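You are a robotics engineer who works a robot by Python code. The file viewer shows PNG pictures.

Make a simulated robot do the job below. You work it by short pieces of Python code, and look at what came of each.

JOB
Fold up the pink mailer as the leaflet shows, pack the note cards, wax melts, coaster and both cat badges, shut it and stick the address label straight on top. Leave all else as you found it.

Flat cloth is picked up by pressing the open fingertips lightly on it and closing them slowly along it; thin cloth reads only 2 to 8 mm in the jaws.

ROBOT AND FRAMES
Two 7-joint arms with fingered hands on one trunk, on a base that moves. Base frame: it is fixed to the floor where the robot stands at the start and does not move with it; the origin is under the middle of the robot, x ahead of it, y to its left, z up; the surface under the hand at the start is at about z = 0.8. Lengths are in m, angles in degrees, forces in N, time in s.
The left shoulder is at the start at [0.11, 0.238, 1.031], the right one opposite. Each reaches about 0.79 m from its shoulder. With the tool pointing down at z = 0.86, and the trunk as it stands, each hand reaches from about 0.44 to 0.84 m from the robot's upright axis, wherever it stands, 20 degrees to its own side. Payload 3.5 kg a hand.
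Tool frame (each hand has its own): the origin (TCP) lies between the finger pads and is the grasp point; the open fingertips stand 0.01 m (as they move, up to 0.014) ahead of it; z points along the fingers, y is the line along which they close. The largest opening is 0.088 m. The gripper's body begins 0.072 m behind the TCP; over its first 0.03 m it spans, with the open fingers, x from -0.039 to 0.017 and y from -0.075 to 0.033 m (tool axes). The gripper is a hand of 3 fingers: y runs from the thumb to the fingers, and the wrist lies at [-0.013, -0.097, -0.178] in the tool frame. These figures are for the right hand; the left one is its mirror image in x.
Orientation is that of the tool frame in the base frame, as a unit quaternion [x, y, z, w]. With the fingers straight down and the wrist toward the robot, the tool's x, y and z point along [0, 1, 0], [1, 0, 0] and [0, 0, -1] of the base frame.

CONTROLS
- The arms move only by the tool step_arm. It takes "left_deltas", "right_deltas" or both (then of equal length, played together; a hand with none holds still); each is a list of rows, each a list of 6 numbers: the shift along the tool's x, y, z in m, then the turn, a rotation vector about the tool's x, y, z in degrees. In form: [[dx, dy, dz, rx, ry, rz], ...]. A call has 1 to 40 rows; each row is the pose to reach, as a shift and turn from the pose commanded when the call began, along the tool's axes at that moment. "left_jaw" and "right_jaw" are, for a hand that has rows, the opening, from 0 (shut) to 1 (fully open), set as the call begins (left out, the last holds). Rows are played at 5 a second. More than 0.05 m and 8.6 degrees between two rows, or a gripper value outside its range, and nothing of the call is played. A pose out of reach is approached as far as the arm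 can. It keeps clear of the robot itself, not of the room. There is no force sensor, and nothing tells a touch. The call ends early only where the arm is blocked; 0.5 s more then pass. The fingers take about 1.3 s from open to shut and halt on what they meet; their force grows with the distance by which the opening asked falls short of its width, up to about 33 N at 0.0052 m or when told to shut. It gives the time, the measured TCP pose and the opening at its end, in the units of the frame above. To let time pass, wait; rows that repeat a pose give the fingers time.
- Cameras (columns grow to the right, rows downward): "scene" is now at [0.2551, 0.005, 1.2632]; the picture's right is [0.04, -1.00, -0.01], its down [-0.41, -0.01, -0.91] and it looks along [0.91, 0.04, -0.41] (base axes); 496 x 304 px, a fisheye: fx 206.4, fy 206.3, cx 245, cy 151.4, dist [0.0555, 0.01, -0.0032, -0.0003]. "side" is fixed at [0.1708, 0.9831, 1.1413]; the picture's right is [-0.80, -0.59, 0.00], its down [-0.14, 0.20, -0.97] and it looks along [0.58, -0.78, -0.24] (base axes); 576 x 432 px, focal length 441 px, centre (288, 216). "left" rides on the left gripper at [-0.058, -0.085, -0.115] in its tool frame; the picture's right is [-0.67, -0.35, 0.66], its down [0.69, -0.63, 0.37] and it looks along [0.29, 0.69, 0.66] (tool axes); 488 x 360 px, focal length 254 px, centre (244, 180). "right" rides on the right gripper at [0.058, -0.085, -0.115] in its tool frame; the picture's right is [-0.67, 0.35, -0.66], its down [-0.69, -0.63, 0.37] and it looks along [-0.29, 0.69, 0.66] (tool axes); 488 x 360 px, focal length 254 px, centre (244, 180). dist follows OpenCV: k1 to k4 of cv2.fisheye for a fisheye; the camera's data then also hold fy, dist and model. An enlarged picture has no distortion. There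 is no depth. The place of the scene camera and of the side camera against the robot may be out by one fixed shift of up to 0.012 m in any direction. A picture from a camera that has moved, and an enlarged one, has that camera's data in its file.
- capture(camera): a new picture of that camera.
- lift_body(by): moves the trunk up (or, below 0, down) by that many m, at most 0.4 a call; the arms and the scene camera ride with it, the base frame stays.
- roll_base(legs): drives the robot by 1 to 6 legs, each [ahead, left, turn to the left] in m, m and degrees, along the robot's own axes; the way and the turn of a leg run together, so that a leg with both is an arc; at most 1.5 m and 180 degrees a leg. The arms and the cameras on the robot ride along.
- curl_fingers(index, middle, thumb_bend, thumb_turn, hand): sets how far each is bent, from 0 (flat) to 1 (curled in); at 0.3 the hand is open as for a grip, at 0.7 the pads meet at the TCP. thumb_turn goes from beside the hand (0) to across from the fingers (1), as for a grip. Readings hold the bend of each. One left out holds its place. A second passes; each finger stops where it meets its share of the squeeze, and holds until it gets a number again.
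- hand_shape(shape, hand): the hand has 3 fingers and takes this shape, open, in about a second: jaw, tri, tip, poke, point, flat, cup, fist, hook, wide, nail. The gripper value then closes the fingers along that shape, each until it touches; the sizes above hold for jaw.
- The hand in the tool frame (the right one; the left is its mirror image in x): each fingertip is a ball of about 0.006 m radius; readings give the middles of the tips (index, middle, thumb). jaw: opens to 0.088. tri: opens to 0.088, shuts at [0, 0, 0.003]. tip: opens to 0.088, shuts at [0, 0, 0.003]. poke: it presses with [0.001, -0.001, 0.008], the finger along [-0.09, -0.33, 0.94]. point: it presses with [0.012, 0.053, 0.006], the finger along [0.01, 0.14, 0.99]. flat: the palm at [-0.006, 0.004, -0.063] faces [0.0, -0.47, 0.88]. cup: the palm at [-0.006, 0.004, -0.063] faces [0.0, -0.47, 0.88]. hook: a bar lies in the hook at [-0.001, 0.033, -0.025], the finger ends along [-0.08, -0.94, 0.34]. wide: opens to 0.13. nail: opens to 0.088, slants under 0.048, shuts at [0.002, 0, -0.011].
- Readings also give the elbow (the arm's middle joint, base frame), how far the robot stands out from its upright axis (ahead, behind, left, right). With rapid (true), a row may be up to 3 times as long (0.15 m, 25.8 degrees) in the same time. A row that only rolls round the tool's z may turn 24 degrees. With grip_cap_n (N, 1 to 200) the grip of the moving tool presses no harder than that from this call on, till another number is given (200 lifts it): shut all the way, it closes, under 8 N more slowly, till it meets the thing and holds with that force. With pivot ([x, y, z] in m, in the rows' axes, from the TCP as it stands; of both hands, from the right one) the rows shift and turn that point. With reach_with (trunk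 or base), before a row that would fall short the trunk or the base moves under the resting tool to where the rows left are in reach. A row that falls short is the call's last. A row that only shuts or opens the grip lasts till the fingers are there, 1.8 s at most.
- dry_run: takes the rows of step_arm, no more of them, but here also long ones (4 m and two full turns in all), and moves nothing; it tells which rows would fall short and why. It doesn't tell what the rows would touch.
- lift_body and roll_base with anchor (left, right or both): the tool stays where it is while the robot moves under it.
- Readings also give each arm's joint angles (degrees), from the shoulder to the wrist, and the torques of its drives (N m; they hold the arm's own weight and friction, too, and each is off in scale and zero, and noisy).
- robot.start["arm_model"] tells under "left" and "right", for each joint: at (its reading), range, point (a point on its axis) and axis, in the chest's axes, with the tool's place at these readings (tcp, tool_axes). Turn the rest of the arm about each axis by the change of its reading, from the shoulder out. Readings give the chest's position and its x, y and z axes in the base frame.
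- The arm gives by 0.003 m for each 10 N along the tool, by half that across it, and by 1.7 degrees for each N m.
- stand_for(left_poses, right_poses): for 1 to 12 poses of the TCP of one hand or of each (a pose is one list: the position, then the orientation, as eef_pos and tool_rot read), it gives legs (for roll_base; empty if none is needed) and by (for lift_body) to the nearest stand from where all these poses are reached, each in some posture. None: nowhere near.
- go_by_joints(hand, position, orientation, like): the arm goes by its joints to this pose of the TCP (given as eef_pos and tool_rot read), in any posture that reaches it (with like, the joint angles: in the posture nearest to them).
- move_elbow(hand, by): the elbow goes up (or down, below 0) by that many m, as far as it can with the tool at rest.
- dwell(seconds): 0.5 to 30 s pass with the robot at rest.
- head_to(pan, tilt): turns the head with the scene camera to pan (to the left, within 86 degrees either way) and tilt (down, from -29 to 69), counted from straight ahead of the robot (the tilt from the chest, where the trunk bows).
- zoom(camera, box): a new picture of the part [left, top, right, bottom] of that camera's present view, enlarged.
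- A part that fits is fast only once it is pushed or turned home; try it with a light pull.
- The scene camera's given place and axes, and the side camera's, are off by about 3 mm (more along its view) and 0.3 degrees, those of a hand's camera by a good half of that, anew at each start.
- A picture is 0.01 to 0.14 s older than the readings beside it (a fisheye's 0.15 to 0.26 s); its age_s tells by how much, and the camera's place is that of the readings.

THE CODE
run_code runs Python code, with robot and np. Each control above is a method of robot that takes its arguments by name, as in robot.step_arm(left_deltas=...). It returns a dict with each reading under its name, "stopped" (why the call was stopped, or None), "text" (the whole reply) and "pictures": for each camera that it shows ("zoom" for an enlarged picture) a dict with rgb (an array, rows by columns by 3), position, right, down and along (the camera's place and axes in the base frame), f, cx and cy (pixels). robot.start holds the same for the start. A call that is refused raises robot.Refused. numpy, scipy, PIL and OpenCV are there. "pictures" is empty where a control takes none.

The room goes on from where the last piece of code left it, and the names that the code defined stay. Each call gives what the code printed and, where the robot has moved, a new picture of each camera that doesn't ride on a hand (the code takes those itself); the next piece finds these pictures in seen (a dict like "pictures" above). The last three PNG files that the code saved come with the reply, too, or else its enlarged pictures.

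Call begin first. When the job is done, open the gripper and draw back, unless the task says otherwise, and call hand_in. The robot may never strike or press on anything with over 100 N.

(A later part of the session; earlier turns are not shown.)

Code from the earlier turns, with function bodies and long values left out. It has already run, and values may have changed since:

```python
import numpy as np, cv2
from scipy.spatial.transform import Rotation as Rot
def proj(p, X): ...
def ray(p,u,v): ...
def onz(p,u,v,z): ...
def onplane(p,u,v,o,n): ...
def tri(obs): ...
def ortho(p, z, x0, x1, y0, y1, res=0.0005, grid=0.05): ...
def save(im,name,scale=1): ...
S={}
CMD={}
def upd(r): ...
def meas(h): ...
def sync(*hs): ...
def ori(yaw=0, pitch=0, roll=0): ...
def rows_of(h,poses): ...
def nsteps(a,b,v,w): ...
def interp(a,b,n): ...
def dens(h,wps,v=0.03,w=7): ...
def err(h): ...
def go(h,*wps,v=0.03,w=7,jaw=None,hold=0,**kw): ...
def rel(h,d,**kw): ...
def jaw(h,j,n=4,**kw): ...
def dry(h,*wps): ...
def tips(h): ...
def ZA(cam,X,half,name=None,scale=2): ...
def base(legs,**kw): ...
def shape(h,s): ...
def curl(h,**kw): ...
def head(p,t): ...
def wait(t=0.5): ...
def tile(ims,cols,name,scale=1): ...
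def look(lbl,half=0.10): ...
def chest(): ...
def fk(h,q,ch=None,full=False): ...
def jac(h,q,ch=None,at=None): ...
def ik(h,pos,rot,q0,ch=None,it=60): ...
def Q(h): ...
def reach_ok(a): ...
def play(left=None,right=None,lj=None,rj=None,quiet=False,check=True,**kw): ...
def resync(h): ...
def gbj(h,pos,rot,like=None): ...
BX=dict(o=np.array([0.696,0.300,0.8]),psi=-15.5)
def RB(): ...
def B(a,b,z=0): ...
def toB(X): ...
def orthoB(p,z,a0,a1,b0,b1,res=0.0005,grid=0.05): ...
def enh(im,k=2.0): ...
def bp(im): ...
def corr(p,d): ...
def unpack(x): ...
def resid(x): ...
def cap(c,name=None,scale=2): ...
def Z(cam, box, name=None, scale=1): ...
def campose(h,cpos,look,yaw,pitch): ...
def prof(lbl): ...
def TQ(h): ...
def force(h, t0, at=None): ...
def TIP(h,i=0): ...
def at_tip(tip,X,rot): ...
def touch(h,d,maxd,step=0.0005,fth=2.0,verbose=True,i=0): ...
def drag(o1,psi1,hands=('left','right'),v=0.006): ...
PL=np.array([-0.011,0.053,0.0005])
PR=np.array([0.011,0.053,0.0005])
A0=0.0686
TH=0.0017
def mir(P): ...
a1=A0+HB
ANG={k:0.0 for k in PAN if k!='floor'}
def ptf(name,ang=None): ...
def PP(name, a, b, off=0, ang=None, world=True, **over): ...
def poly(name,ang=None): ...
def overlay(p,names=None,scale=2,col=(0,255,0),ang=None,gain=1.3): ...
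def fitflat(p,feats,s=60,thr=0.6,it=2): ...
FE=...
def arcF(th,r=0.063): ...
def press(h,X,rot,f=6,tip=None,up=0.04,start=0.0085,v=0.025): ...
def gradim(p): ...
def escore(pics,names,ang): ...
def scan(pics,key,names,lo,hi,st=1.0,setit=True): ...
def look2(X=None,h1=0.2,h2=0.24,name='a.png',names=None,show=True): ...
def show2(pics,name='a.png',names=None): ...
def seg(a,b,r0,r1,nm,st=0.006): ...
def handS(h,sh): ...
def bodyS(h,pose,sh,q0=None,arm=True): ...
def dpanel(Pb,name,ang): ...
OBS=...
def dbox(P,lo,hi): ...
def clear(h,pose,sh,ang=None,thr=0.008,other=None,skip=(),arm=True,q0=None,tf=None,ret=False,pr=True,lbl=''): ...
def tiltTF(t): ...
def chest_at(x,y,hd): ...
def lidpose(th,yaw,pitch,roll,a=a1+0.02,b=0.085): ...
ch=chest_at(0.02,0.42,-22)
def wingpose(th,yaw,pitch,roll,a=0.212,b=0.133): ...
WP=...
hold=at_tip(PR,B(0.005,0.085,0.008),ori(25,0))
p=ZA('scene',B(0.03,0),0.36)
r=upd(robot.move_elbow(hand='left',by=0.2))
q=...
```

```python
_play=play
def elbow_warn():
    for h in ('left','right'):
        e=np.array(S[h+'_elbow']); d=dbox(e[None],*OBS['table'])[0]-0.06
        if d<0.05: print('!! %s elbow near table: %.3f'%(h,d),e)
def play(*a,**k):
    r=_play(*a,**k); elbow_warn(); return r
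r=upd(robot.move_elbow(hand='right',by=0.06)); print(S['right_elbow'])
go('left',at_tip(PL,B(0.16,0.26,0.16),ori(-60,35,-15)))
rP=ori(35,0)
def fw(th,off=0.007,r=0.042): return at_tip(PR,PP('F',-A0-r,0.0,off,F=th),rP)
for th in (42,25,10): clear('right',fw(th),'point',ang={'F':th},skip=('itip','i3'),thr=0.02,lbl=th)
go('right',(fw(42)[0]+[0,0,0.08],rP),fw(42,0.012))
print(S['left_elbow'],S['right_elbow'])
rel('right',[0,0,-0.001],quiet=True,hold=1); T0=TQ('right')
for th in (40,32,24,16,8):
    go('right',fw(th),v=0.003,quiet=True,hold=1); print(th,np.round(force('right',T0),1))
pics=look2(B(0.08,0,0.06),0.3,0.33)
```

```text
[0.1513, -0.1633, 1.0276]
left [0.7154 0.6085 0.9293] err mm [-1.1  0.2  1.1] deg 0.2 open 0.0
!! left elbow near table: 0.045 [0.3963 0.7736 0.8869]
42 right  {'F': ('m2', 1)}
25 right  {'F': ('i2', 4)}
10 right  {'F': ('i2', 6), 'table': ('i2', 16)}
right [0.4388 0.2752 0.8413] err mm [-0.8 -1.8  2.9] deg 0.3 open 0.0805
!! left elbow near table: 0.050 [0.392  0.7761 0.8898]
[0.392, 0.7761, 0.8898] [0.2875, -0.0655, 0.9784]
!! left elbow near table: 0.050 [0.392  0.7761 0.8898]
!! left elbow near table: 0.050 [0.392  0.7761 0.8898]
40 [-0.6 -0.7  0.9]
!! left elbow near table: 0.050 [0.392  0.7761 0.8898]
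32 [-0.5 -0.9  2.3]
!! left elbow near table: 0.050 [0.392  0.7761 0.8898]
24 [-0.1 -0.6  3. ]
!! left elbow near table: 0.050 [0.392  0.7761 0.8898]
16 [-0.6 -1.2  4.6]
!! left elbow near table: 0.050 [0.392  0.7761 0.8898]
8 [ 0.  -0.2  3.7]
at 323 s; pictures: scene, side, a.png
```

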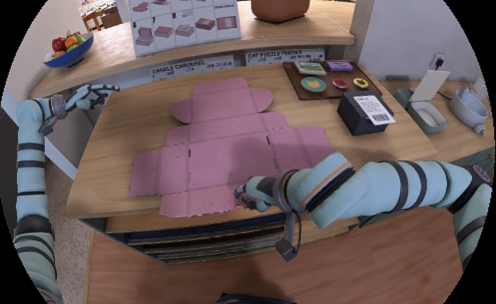

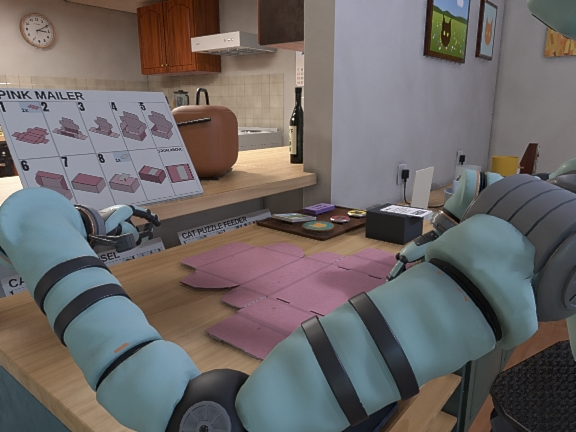

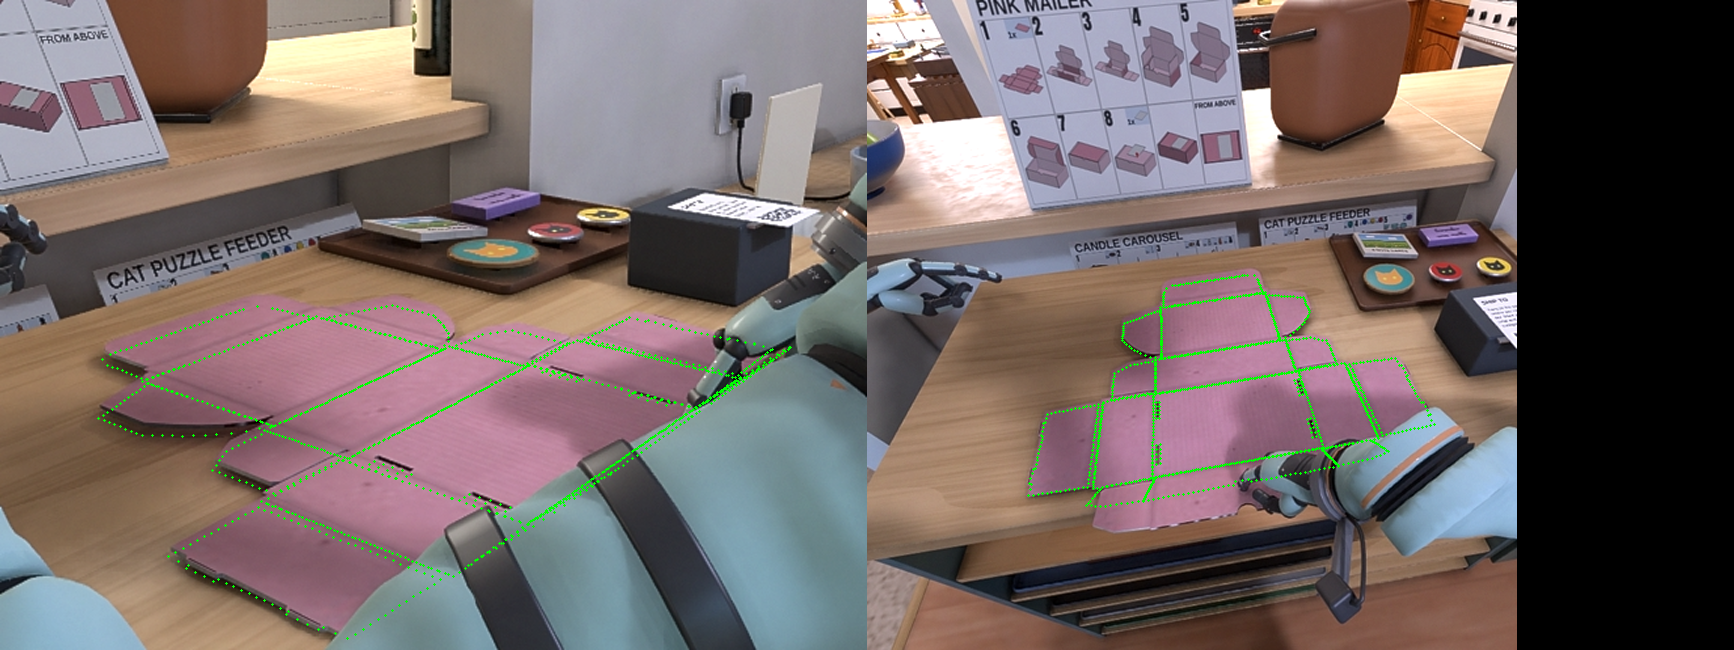

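```python
go('right',fw(25),fw(42),fw(42,0.02),v=0.006,quiet=True); rel('right',[-0.01,-0.03,0.08],quiet=True)
go('right',([0.42,0.12,0.95],ori(20,5)))
print(S['chest position'],S['left_elbow'])
r=upd(robot.lift_body(by=0.12)); sync(); print(r['stopped'],S['chest position'],S['chest axes'],S['left_elbow'],S['right_elbow'],S['left_eef_pos'])
head(10,42)
p=ZA('scene',B(0.03,0),0.36); fitflat(p,FE[:4]+FE[7:11]+[FE[12],FE[14]])
pics=[ZA('side',B(0,0,0.03),0.22),p]; scan(pics,'F',['F','eFL','eFR'],0,50); show2(pics)
```

```text
!! left elbow near table: 0.050 [0.392  0.7761 0.8898]
!! left elbow near table: 0.047 [0.3946 0.7741 0.8881]
right [0.4186 0.1185 0.9518] err mm [-1.4 -1.5  1.8] deg 0.1 open 0.0001
!! left elbow near table: 0.046 [0.3938 0.774  0.8864]
[0.0863, 0.3648, 1.0343] [0.3938, 0.774, 0.8864]
None [0.0407, 0.3825, 1.1647] [[0.9263, -0.3557, -0.1247], [0.3584, 0.9336, -0.0008], [0.1167, -0.0439, 0.9922]] [0.383, 0.766, 1.042] [0.1197, -0.138, 1.1981] [0.718, 0.6088, 1.0471]
box [0.5654 0.3139 0.8   ] -1.71 inliers 10 of 10
F = 26.0 score 0.36 vs median 0.21
at 331 s; pictures: scene, side, a.png
```

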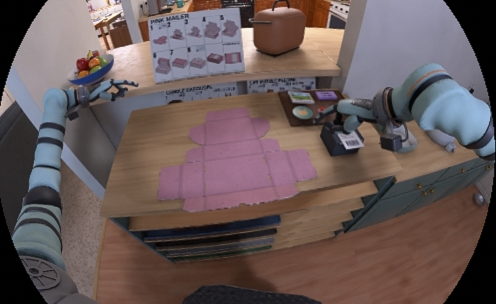

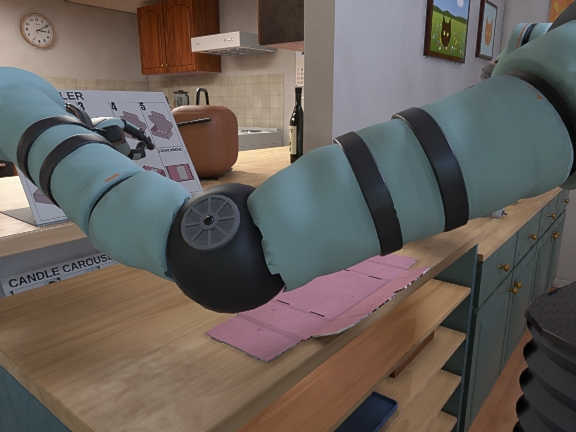

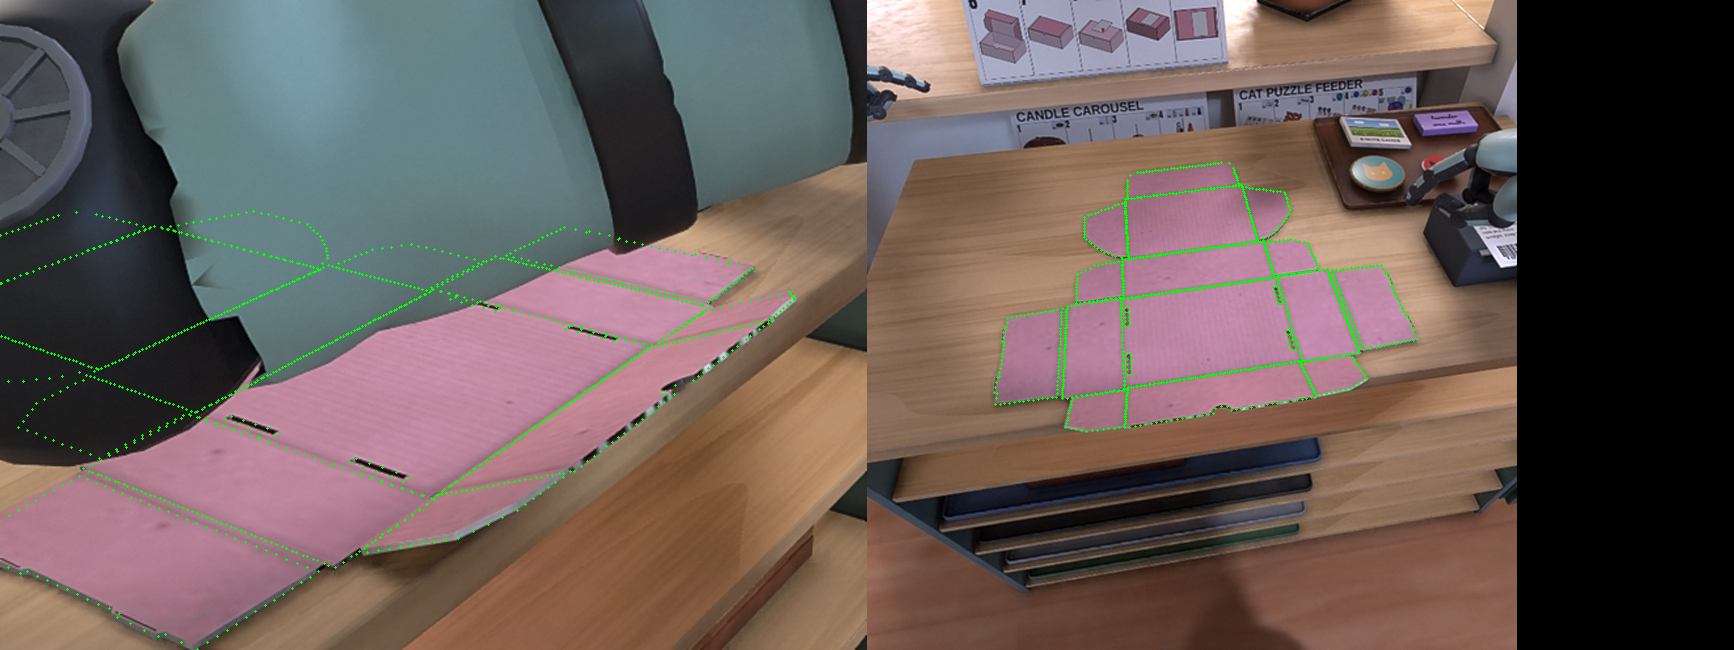

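```python
for yaw,pitch,roll in [(-90,0,0),(-100,0,0),(-90,5,-15),(-100,5,-15),(-100,10,-25)]:
    hp=at_tip(PL,B(0.100,0.05,0.008),ori(yaw,pitch,roll)); print(yaw,pitch,roll,robot.dry_run(left_deltas=rows_of('left',[hp]))['text'].split('\n')[0][:200])
    for t in (75,85,95): clear('left',hp,'point',ang={'K':t,'F':32},tf=tiltTF(t),skip=('itip','i3','i2'),thr=0.012,lbl=t)
NTR=np.array([0,-0.0286,-0.011])
def tiltpt(t,name,a,b,off,**ov):
    Rm,tt=tiltTF(t); return B(*(Rm@PP(name,a,b,off,world=False,**ov)+tt))
hp=at_tip(PL,B(0.100,0.05,0.008),ori(-100,5,-15))
for t in (0,20,40,60,80,95):
    ps=at_tip(NTR,tiltpt(t,'F',-A0-0.05,0.045,-0.007,F=26+6*(t>0)),ori(10,25))
    clear('right',ps,'thumbC',ang={'K':t,'F':26+6*(t>0)},tf=tiltTF(t),skip=('ttip',),thr=0.012,other=(hp,'point'),lbl=t)
    print(robot.dry_run(right_deltas=rows_of('right',[ps]))['text'].split('\n')[0][:200])
```

```text
-90 0 0 every row is in reach
75 left  {'eFL': ('cam', 6), 'SL': ('cam', -4), 'pL': ('cam', -9), 'IL': ('cam', -10)}
85 left  {'eFL': ('wrist', -2), 'SL': ('cam', -3), 'pL': ('cam', -8), 'IL': ('cam', -9)}
95 left  {'floor': ('t1', 12), 'eFL': ('wrist', -25), 'SL': ('cam', -9), 'pL': ('cam', -3), 'IL': ('wrist', 1)}
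-100 0 0 every row is in reach
75 left  {'eFL': ('forearm', 11)}
85 left  {'eFL': ('forearm', 0), 'SL': ('cam', 3), 'pL': ('cam', -2), 'IL': ('cam', -8)}
95 left  {'eFL': ('wrist', -12), 'SL': ('cam', 1), 'pL': ('cam', -5), 'IL': ('cam', -11)}
-90 5 -15 left hand would fall short: row 1 (row 1: the arm is stretched; short by 0.007 m and 1.0 degrees; the last pose is in reach with the trunk moved by -0.1 m; with reach_with the robot looks for a place 
75 left  {}
85 left  {'SL': ('cam', 8), 'pL': ('cam', 3), 'IL': ('cam', -4)}
95 left  {'eFL': ('forearm', 9), 'SL': ('cam', 3), 'pL': ('cam', -3), 'IL': ('cam', -16)}
-100 5 -15 left hand would fall short: row 1 (row 1: the arm is stretched; short by 0.064 m and 11.0 degrees; the last pose is in reach with the trunk moved by -0.15 m; with reach_with the robot looks for a plac
75 left IKFAIL 0.028 {'eFL': ('forearm', 7)}
85 left IKFAIL 0.028 {'eFL': ('forearm', 2)}
95 left IKFAIL 0.028 {'eFL': ('forearm', 0), 'pL': ('cam', 8), 'IL': ('cam', 1)}
-100 10 -25 left hand would fall short: row 1 (row 1: the arm is stretched; short by 0.109 m and 19.0 degrees; the last pose is in reach with the trunk moved by -0.15 m; with reach_with the robot looks for a plac
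75 left IKFAIL 0.053 {'K': ('m2', 4), 'lid': ('m2', 9), 'eKL': ('m2', 5), 'wL': ('m2', 10), 'table': ('m2', 5)}
85 left IKFAIL 0.053 {'K': ('m2', 5), 'lid': ('m2', 9), 'eKL': ('m2', 5), 'wL': ('m2', 10), 'IL': ('forearm', 9), 'table': ('m2', 5)}
95 left IKFAIL 0.053 {'K': ('m2', 5), 'lid': ('m2', 9), 'eKL': ('m2', 6), 'wL': ('m2', 10), 'IL': ('forearm', 3), 'table': ('m2', 5)}
0 right  {'F': ('t2', -5), 'table': ('t3', 12)}
every row is in reach
20 right  {'F': ('t1', 2)}
every row is in reach
40 right  {'F': ('i3', 5)}
every row is in reach
60 right  {'F': ('i2', -1)}
every row is in reach
80 right  {'F': ('i2', -1)}
every row is in reach
95 right  {'F': ('m2', 3)}
every row is in reach
at 331 s; pictures: scene, side
```

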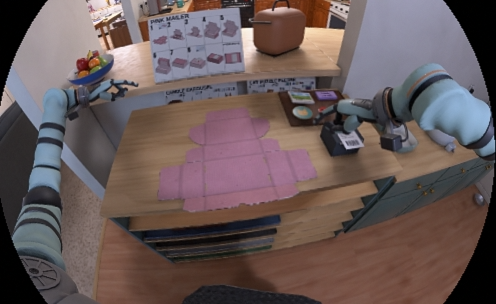

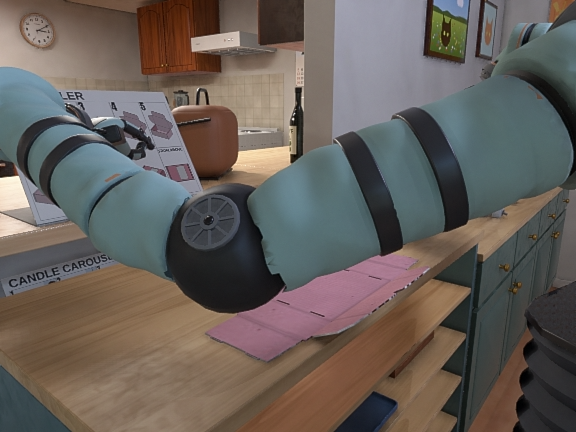

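```python
rK=ori(-100,0,-3)
hp=at_tip(PL,B(0.096,0.05,0.008),rK)
go('left',at_tip(PL,B(0.096,0.08,0.12),rK))
TL0=press('left',B(0.096,0.05,TH),rK,f=9)
print(S['left_elbow'])
shape('right','nail'); jaw('right',0.5,quiet=True); curl('right',index=0.05,middle=0.05); wait(1.5); print(S['right_fingertips'])
NTR=TIP('right',2); rT=ori(10,25)
def tp(t,off=-0.007): return at_tip(NTR,tiltpt(t,'F',-A0-0.059,0.045,off,F=26+min(6,t)),rT)
for t in (0,20,40,60,78):
    clear('right',tp(t),'thumbF',ang={'K':t,'F':26+6*(t>0)},tf=tiltTF(t),skip=('ttip',),thr=0.012,other=(CMD['left'],'point'),lbl=t)
go('right',at_tip(NTR,B(-0.18,0.0,0.10),rT),at_tip(NTR,B(-0.17,0.045,0.012),rT),tp(0,-0.012))
print(S['right_elbow'])
pics=look2(B(0.0,0,0.06),0.25,0.3)
```

```text
left [0.6814 0.442  0.9211] err mm [-2.4  0.8  1.2] deg 0.4 open 0.0
press left True [94.  51.4  6.7]
[0.4463, 0.5798, 1.0366]
[[0.0091, 0.0759, -0.0166], [-0.0089, 0.0766, -0.007], [0.0011, -0.0293, -0.0113]]
0 right  {'F': ('t2', 2)}
20 right  {'F': ('t3', 5)}
40 right  {'F': ('t3', 5)}
60 right  {'F': ('t3', 5)}
78 right  {'F': ('t3', 4)}
right [0.4709 0.3663 0.8189] err mm [-0.1 -0.7  0.8] deg 0.2 open 0.0901
[0.2304, 0.0553, 0.9908]
at 352 s; pictures: scene, side, a.png
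```

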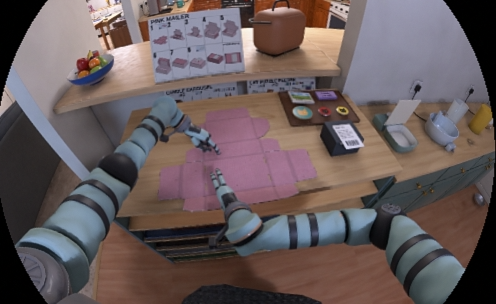

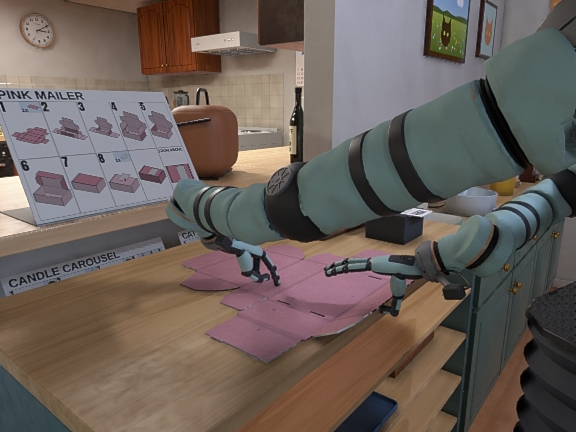

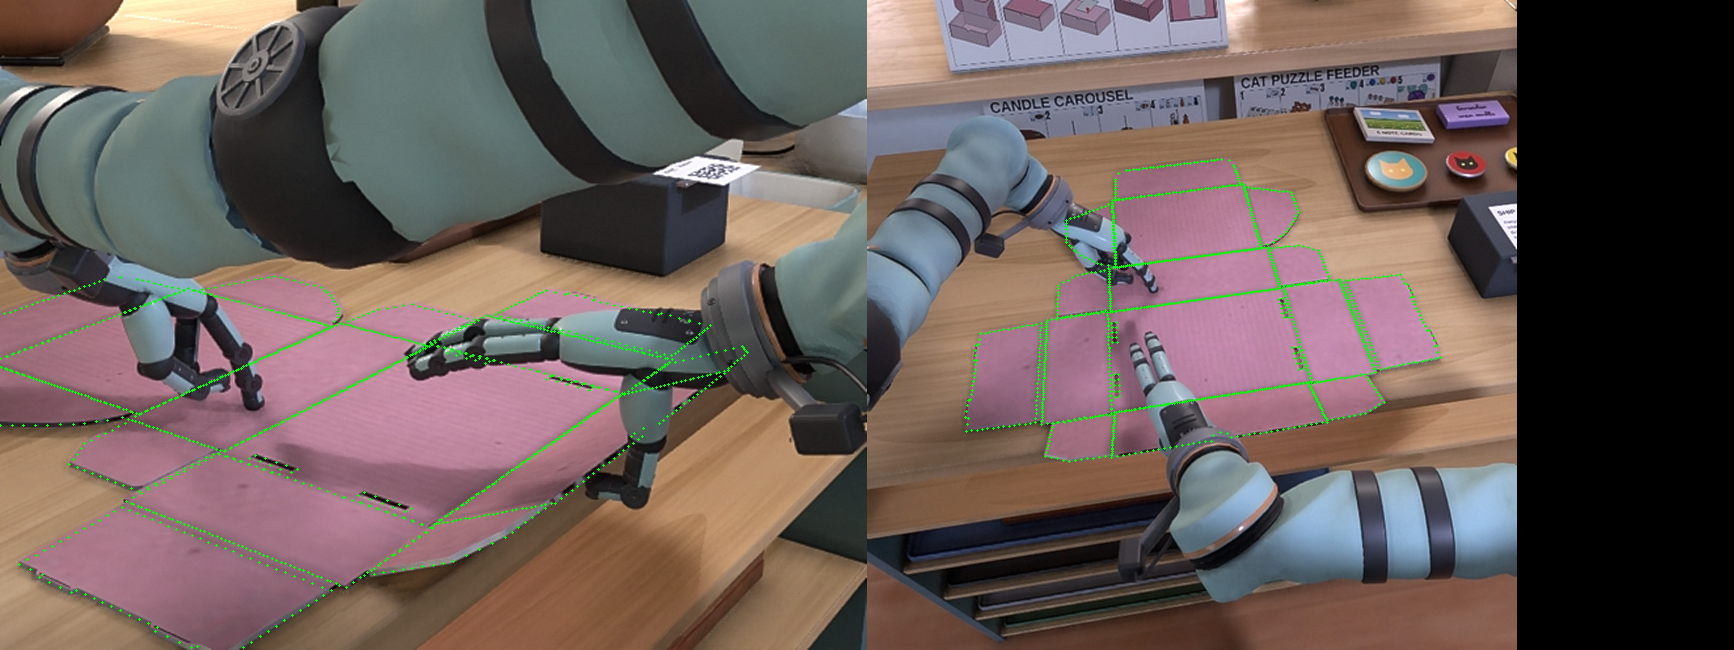

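```python
go('right',tp(0,-0.010),quiet=True,hold=1); T0=TQ('right')
def swing(ts):
    go('right',*[tp(t) for t in ts],v=0.01,quiet=True,hold=1)
    print(ts[-1],np.round(RB().inv().apply(force('right',T0,tips('right')[2])),1),np.round(force('left',TL0),1),np.round(toB(tips('left')[0])*1000))
for ts in ([0,3,6],[10,15],[20,25],[30,35,40],[45,50,55]): swing(ts)
def tiltshow(t,F=31):
    tf=tiltTF(t); pics=[ZA('side',B(0.03,0,0.08),0.27),ZA('scene',B(0.03,0,0.08),0.3)]; ims=[]
    for p in pics:
        q=dict(p); Rw=RB().as_matrix(); M=Rw@tf[0]@Rw.T; tt=BX['o']+Rw@tf[1]-M@BX['o']
        q['position']=M.T@(p['position']-tt)
        for k in('right','down','along'): q[k]=M.T@p[k]
        ims.append(overlay(q,scale=650/p['rgb'].shape[0],ang={**ANG,'K':t,'F':F}))
    tile(ims,2,'a.png')
tiltshow(55)
```

```text
6 [-1.7 -0.2  0.2] [-0.6 -0.3  9.3] [94. 50.  6.]
15 [-2.4 -1.   0.4] [-0.1  0.1  9.1] [95. 50.  7.]
25 [-2.1 -0.8 -1.1] [-0.6  1.1 10.2] [95. 50.  7.]
40 [-3.5 -0.9 -0.2] [ 0.1 -0.3  9.9] [95. 49.  7.]
55 [-2.2  0.1 -1.5] [ 0.  -0.7  9.7] [95. 49.  7.]
at 360 s; pictures: scene, side, a.png
```

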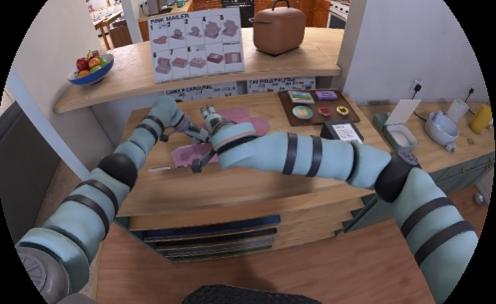

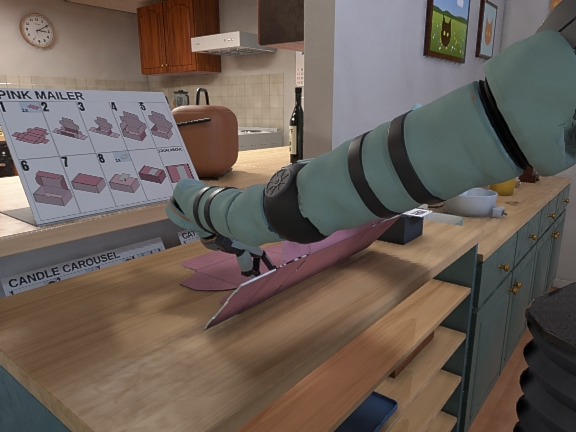

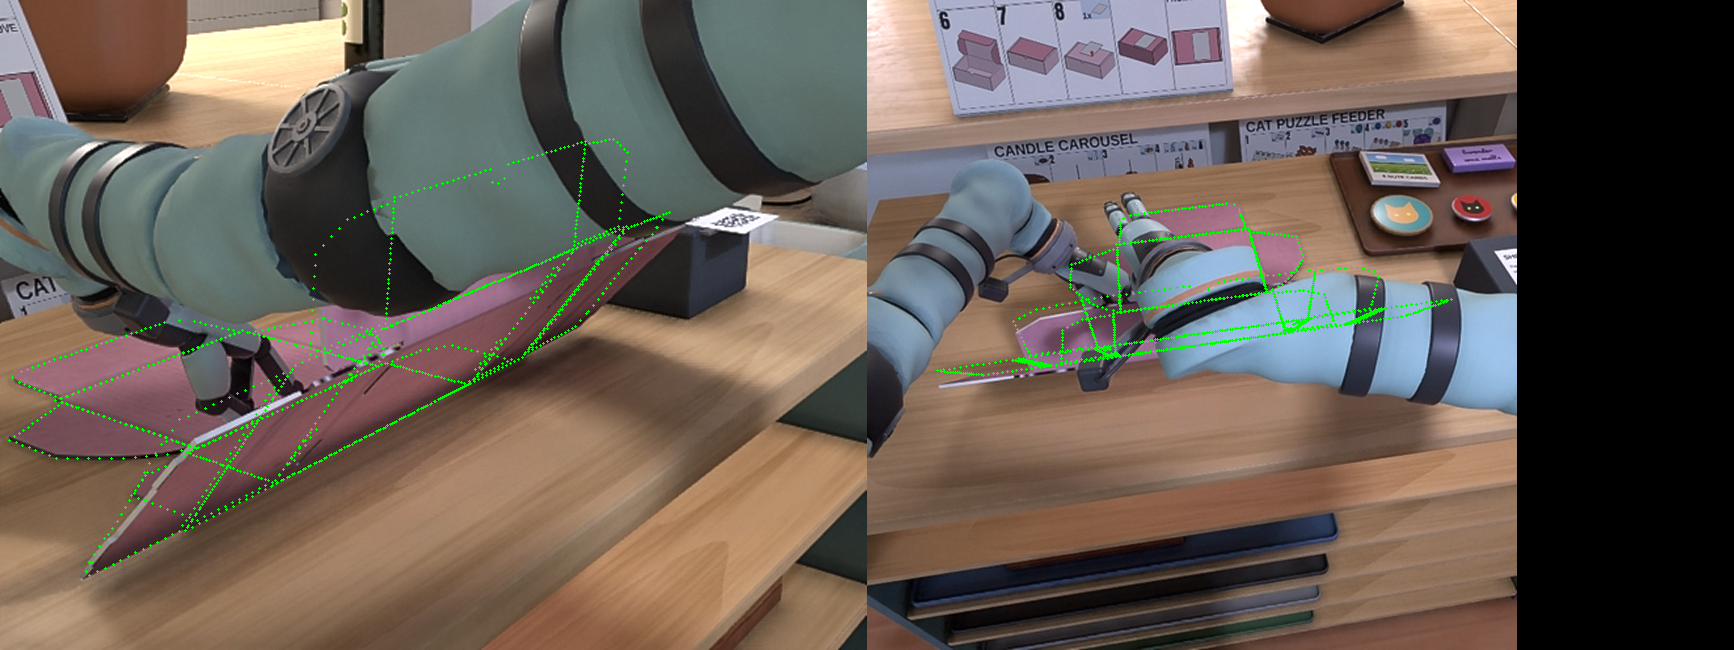

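```python
for ts in ([60,65,70],[75,80,84]): swing(ts)
wait(3)
pL=cap('left')
tiltshow(80)
for ts in ([78,70,62],[55,48],[42,36,30]): swing(ts)
p1=cap('side'); p2=ZA('scene',B(0.03,0,0.08),0.3)
tile([pL['rgb'],p1['rgb'],p2['rgb']],3,'b.png')
```

```text
70 [-3.  -0.8 -0.3] [-0.2  0.3 10. ] [95. 50.  7.]
84 [-2.6 -0.5 -0.7] [-0.4 -1.2  9.5] [96. 51.  6.]
62 [-1.9 -0.6  0.3] [0.  1.  9.8] [92. 51.  7.]
48 [-1.8 -0.4  0.4] [-0.7  0.1  9.9] [93. 52.  7.]
30 [-1.9 -0.5  1.5] [-0.4  0.7  9.9] [91. 51.  8.]
at 373 s; pictures: scene, side, a.png, b.png
```

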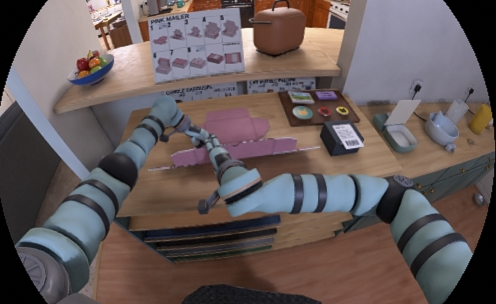

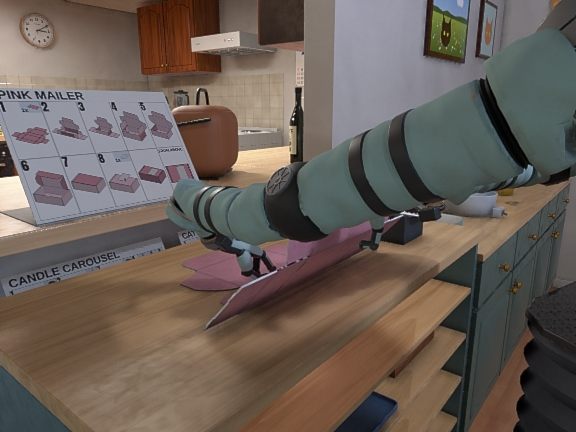

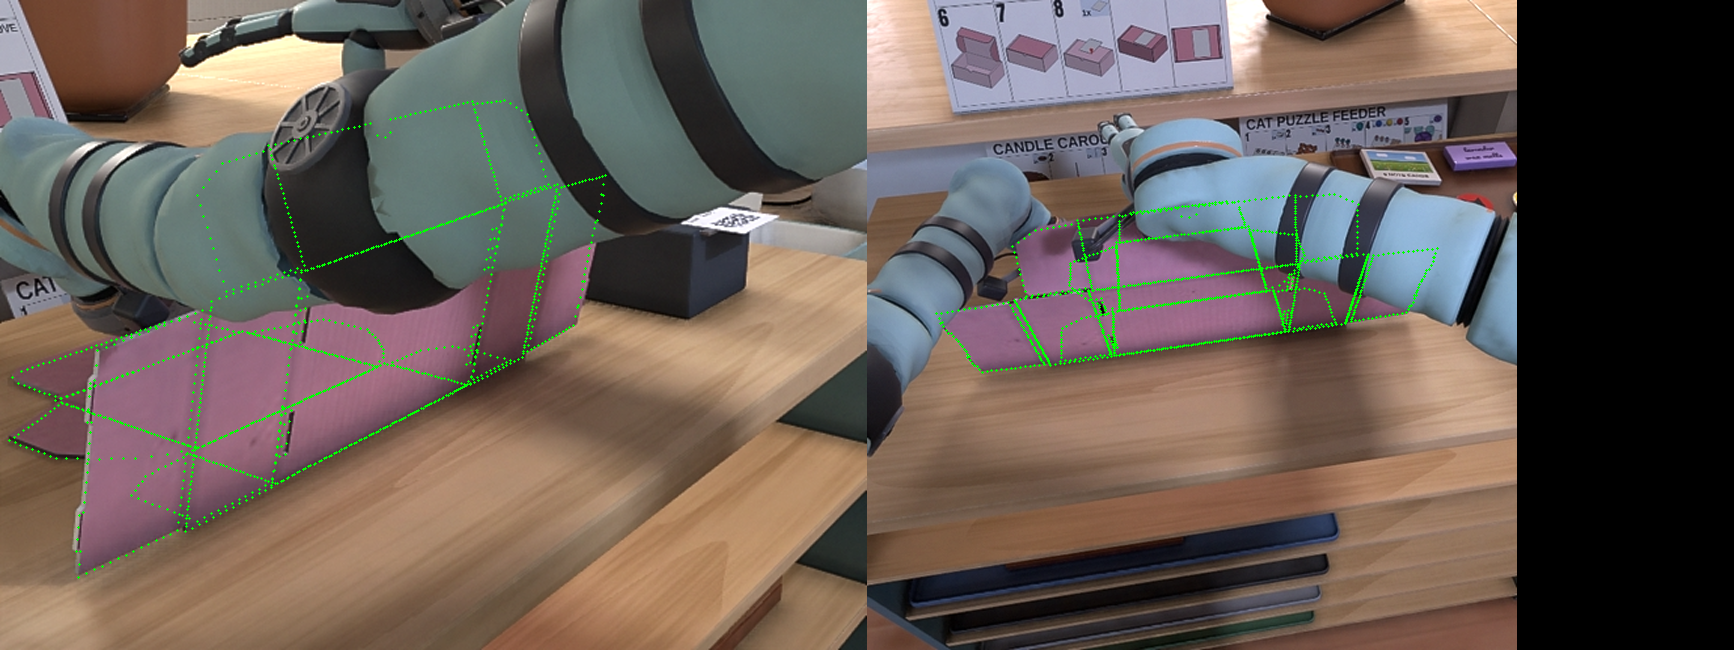

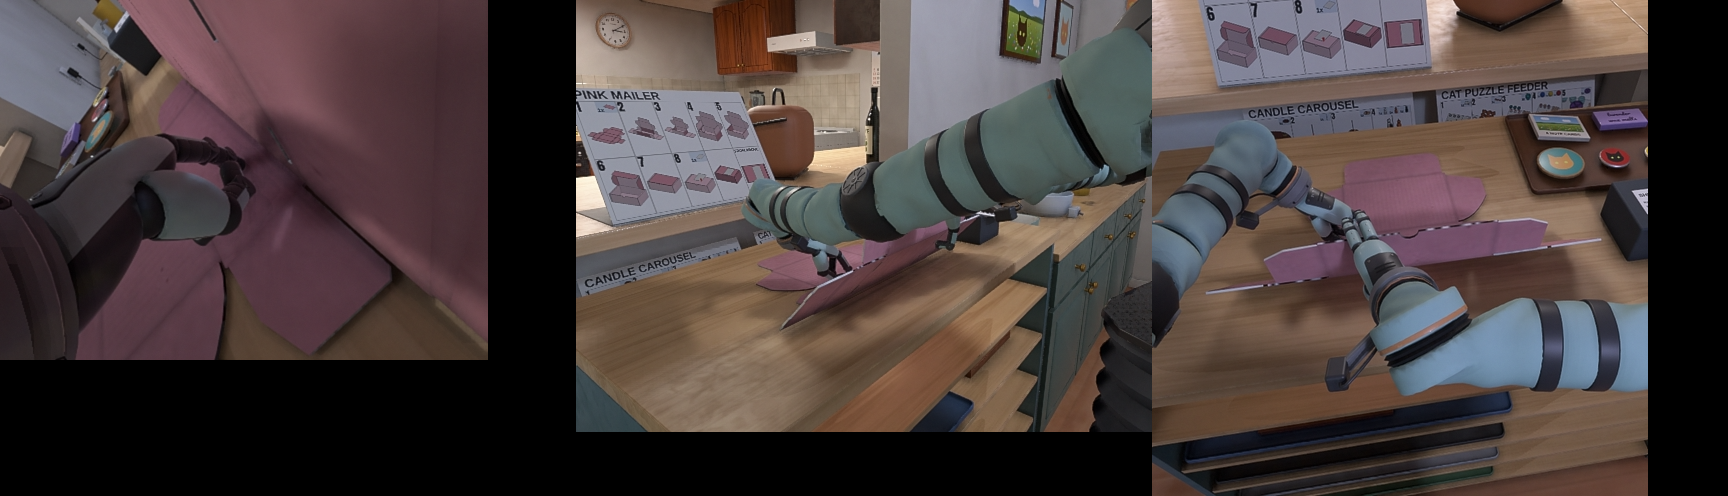

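```python
go('right',tp(38),tp(45),v=0.01,quiet=True)
rel('left',[0,0,0.02],quiet=True)
go('left',at_tip(PL,B(0.10,0.16,0.07),rK),at_tip(PL,B(0.08,0.30,0.14),ori(-70,10)))
curl('right',index=0.62,middle=0.62); wait(1.5); print(S['right_fingertips'],[np.round(toB(t)*1000) for t in tips('right')])
tiltshow(48,26)
```

```text
left [0.6445 0.6655 0.933 ] err mm [-2.3  1.3  1.7] deg 0.4 open 0.0
[[0.0046, 0.0153, 0.0032], [-0.0092, 0.015, 0.0023], [-0.0004, -0.0288, -0.0106]] [array([ -4.,  58., 160.]), array([ -1.,  44., 160.]), array([-47.,  43., 154.])]
at 382 s; pictures: scene, side, a.png
```

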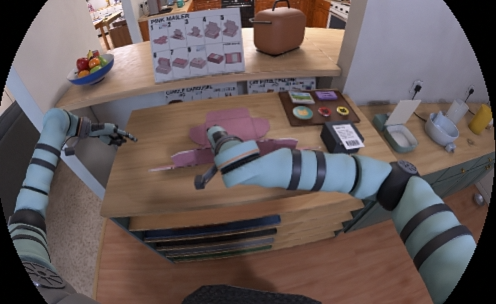

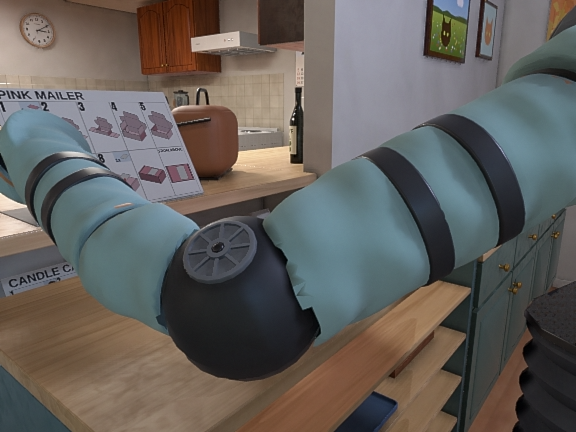

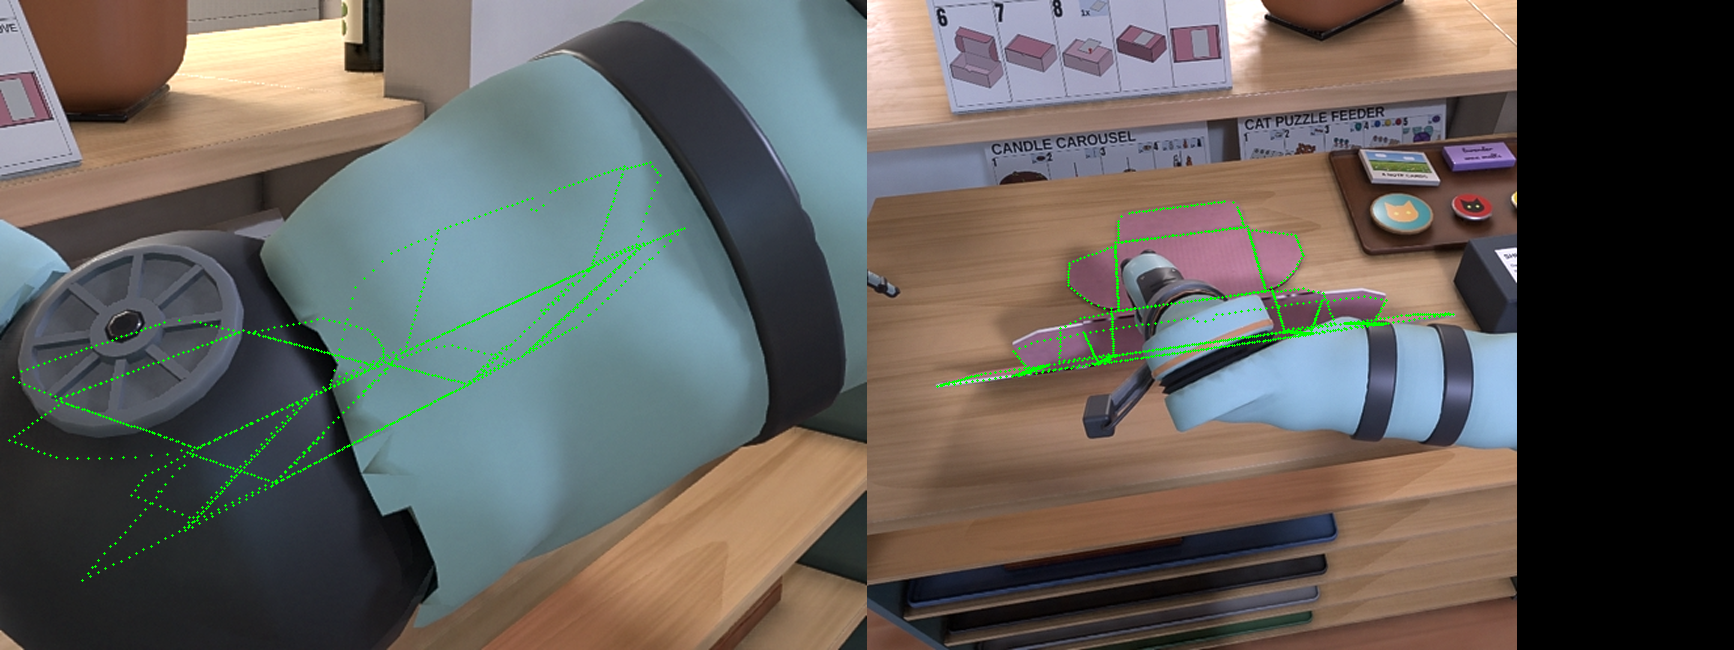

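```python
go('right',*[tp(t,-0.010) for t in (40,35,30,25,20,15,10,5,2,0)],v=0.008,hold=3)
pics=[cap('right'),ZA('scene',B(0.03,0,0.08),0.33)]; scan(pics[1:],'K',['lid','wL','wR','tuck'],20,70); show2(pics)
```

```text
right [0.4699 0.3682 0.8222] err mm [-1.9  1.2  2.3] deg 0.2 open 0.0316
K = 50.0 score 0.36 vs median 0.24
at 388 s; pictures: scene, side, a.png
```

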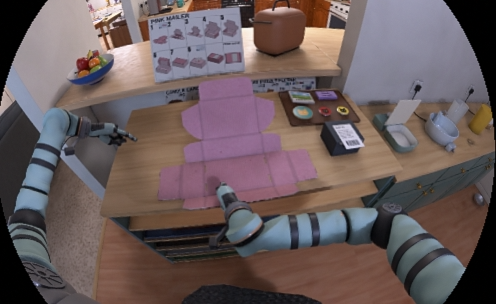

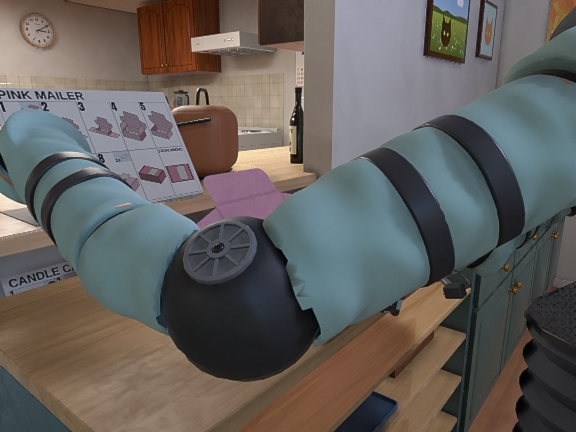

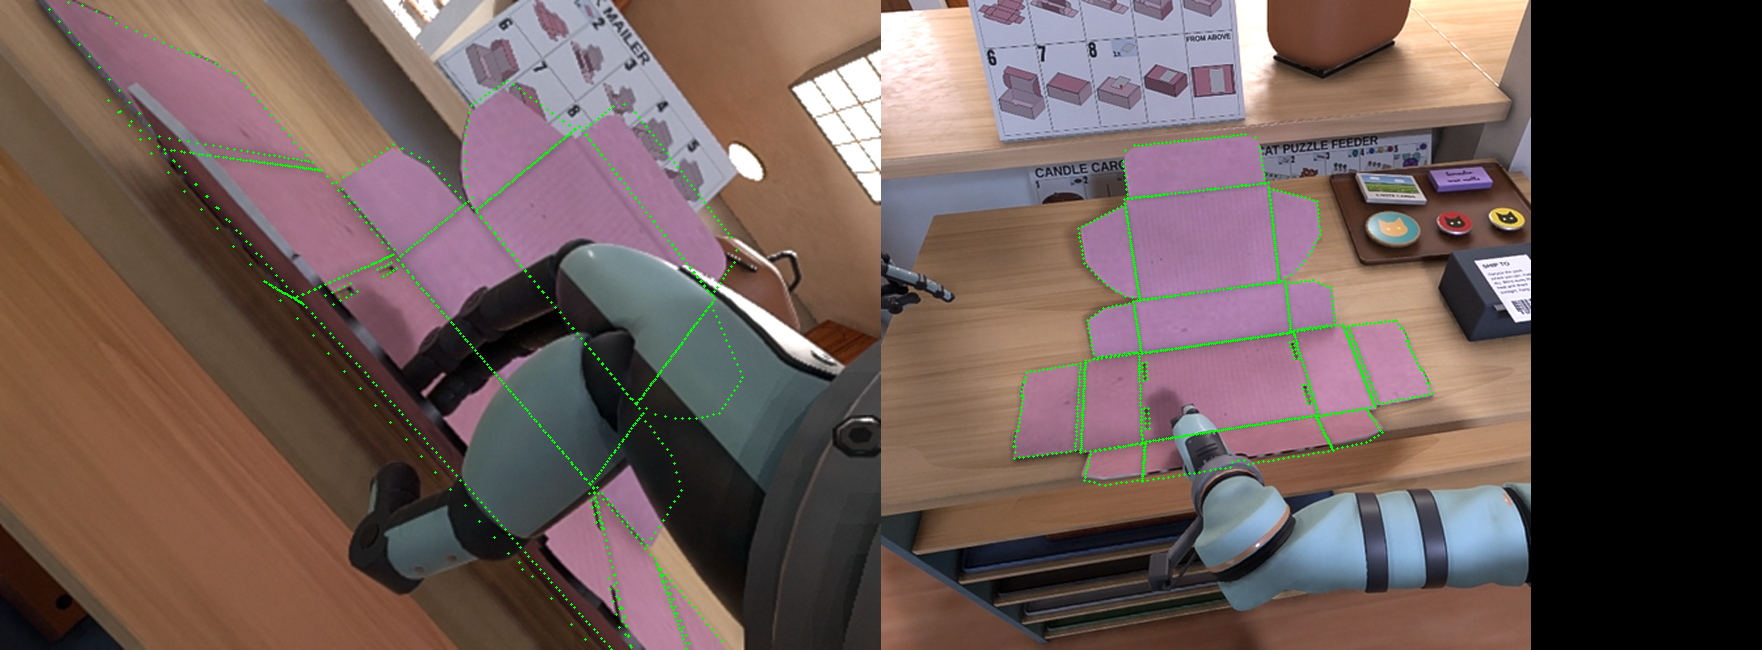

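```python
curl('right',index=0.2,middle=0.2); wait(1)
go('right',at_tip(NTR,B(-0.17,0.045,0.012),rT),at_tip(NTR,B(-0.18,0.0,0.10),rT),v=0.02)
shape('right','point')
p=ZA('scene',B(0.03,0,0.08),0.33); fitflat(p,FE[:4]+[FE[6],FE[7],FE[8],FE[12],FE[14]]); scan([p],'K',['lid','wL','wR','tuck'],20,70); scan([p],'F',['F','eFL','eFR'],10,50)
res=[]
for sh,tip in (('point',PR),('flat',np.array([0,0.083,-0.013]))):
  for a in (-0.035,-0.02,-0.005):
    for yaw in (0,20,40,60):
        for pitch in (0,6,12,18):
            ps=at_tip(tip,B(a,0.08,0.008),ori(yaw,pitch))
            m=99
            for K in (125,138):
                o,_,e=clear('right',ps,sh,ang={'K':K,'lid':6,'wL':10},skip=('itip','i3','mtip','m3'),thr=0.03,arm=False,ret=True,pr=False)
                m=min([m]+[v[1]+(8 if k in('floor','table','SL') else 0) for k,v in o.items()])
            res.append((m,sh,a,yaw,pitch))
print(sorted(res,reverse=True)[:14])
```

```text
right [0.4159 0.3233 0.9056] err mm [-0.6 -0.3  3.5] deg 0.2 open 0.0746
box [0.5637 0.3137 0.8   ] -1.8 inliers 7 of 9
K = 53.0 score 0.34 vs median 0.24
F = 32.0 score 0.39 vs median 0.29
[(8, 'point', -0.005, 0, 18), (6, 'flat', -0.02, 0, 6), (6, 'flat', -0.035, 0, 0), (4, 'point', -0.02, 20, 18), (4, 'flat', -0.005, 20, 12), (3, 'point', -0.02, 0, 12), (3, 'flat', -0.005, 0, 6), (1, 'point', -0.005, 20, 18), (1, 'flat', -0.02, 20, 6), (0, 'point', -0.02, 0, 18), (0, 'point', -0.035, 20, 12), (0, 'flat', -0.005, 0, 12), (-1, 'flat', -0.035, 0, 6), (-2, 'point', -0.035, 0, 12)]
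at 394 s; pictures: scene, side, 683_zoom.png
```

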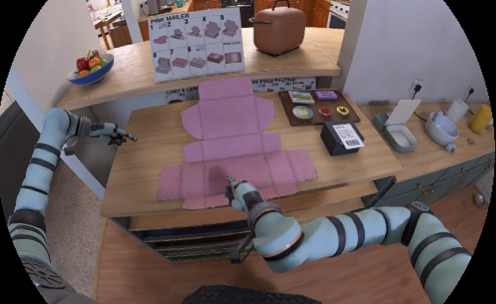

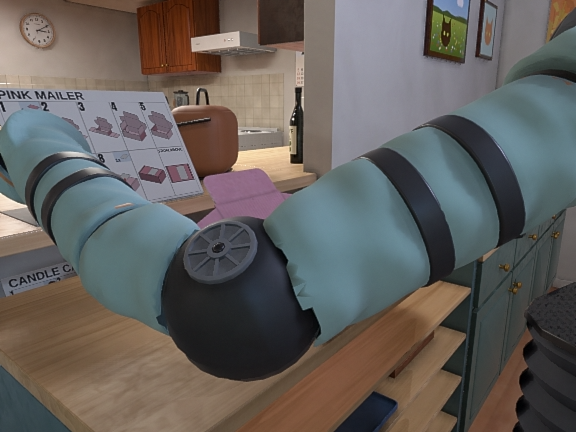

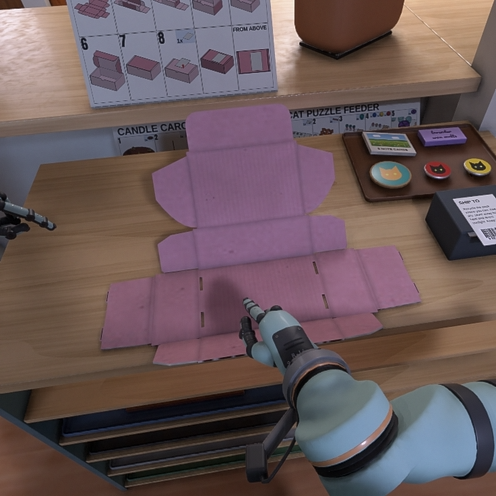

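```python
ANG['K']=52
TR0=press('right',B(-0.005,0.085,TH),ori(5,16),f=9,up=0.07)
clear('right',CMD['right'],'point',thr=0.012,skip=('itip',))
WP={52:(-80,38,-15),65:(-85,35,-12),80:(-90,32,-10),95:(-92,28,-8),110:(-92,25,-5),125:(-92,25,-5),140:(-92,25,-5)}
def wo(th): return [np.interp(th,list(WP),[v[i] for v in WP.values()]) for i in range(3)]
def wp(th,b=0.135,off=-0.007): return at_tip(PL,PP('lid',0.205,b,off,K=th),ori(*wo(th)))
q=Q('left')
for th in WP:
    _,q,e=clear('left',wp(th),'point',ang={'K':th,'wL':6},skip=('itip',),thr=0.02,other=(CMD['right'],'point'),q0=q,ret=True,lbl=th)
dry('left',wp(52,0.2,-0.02),*[wp(t) for t in WP])
```

```text
press right True [-5.4 86.4  5.4]
 right  {'floor': ('i2', -5), 'F': ('t1', 4), 'table': ('i2', -4)}
52 left  {'wL': ('i1', -2)}
65 left  {'wL': ('i1', 1)}
80 left  {'wL': ('i2', 4)}
95 left  {'wL': ('i2', 5)}
110 left  {'wL': ('i2', 6)}
125 left  {'wL': ('i2', 7)}
140 left  {'wL': ('i2', 7)}
left hand would fall short: row 1, 2 (row 1: the arm is stretched; short by 0.034 m and 6.0 degrees; another posture of the arm reaches the last pose; with reach_with the robot looks for a place from which the rows are in reach)
left fingertips at the last pose, as now bent (base frame): [[0.534, 0.451, 0.895], [0.559, 0.524, 0.912], [0.533, 0.485, 0.905]]
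at 406 s; pictures: scene, side
```

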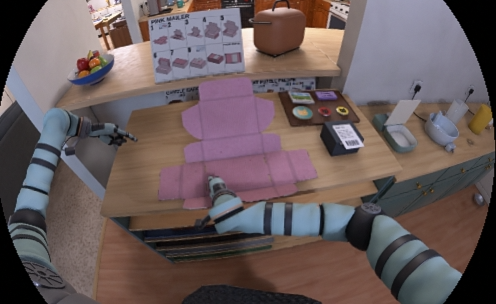

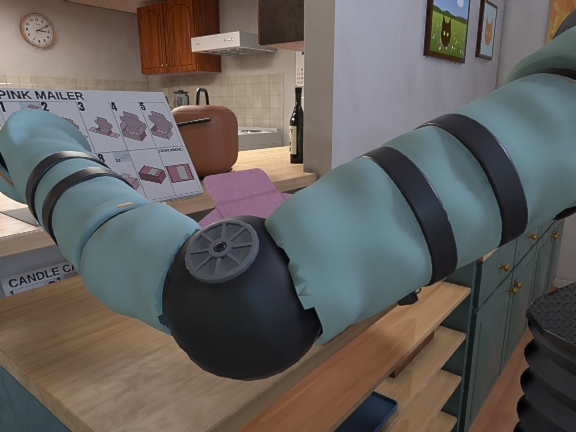

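```python
WP[52]=(-66,40,-10); WP[65]=(-77,37,-10); WP[80]=(-87,32,-8)
for th in (52,65,80): clear('left',wp(th,0.138),'point',ang={'K':th,'wL':6},skip=('itip',),thr=0.02,lbl=th)
for b in (0.2,0.17,0.15,0.14): clear('left',wp(52,b,-0.016),'point',thr=0.02,lbl=b)
go('left',wp(52,0.22,-0.014),wp(52,0.14,-0.016),v=0.015)
print(S['left_elbow'])
pics=[cap('left'),ZA('scene',B(0.03,0.08,0.08),0.25)]; show2(pics)
```

```text
52 left  {'wL': ('i2', -6)}
65 left  {'wL': ('i2', -2)}
80 left  {'wL': ('i2', 4)}
0.2 left  {}
0.17 left  {'wL': ('itip', 12)}
0.15 left  {'wL': ('i2', 2)}
0.14 left  {'wL': ('i2', -3)}
left [0.7204 0.4903 0.8646] err mm [-0.7  2.4  1.2] deg 0.4 open 0.0805
[0.3753, 0.6713, 0.961]
at 410 s; pictures: scene, side, a.png
```

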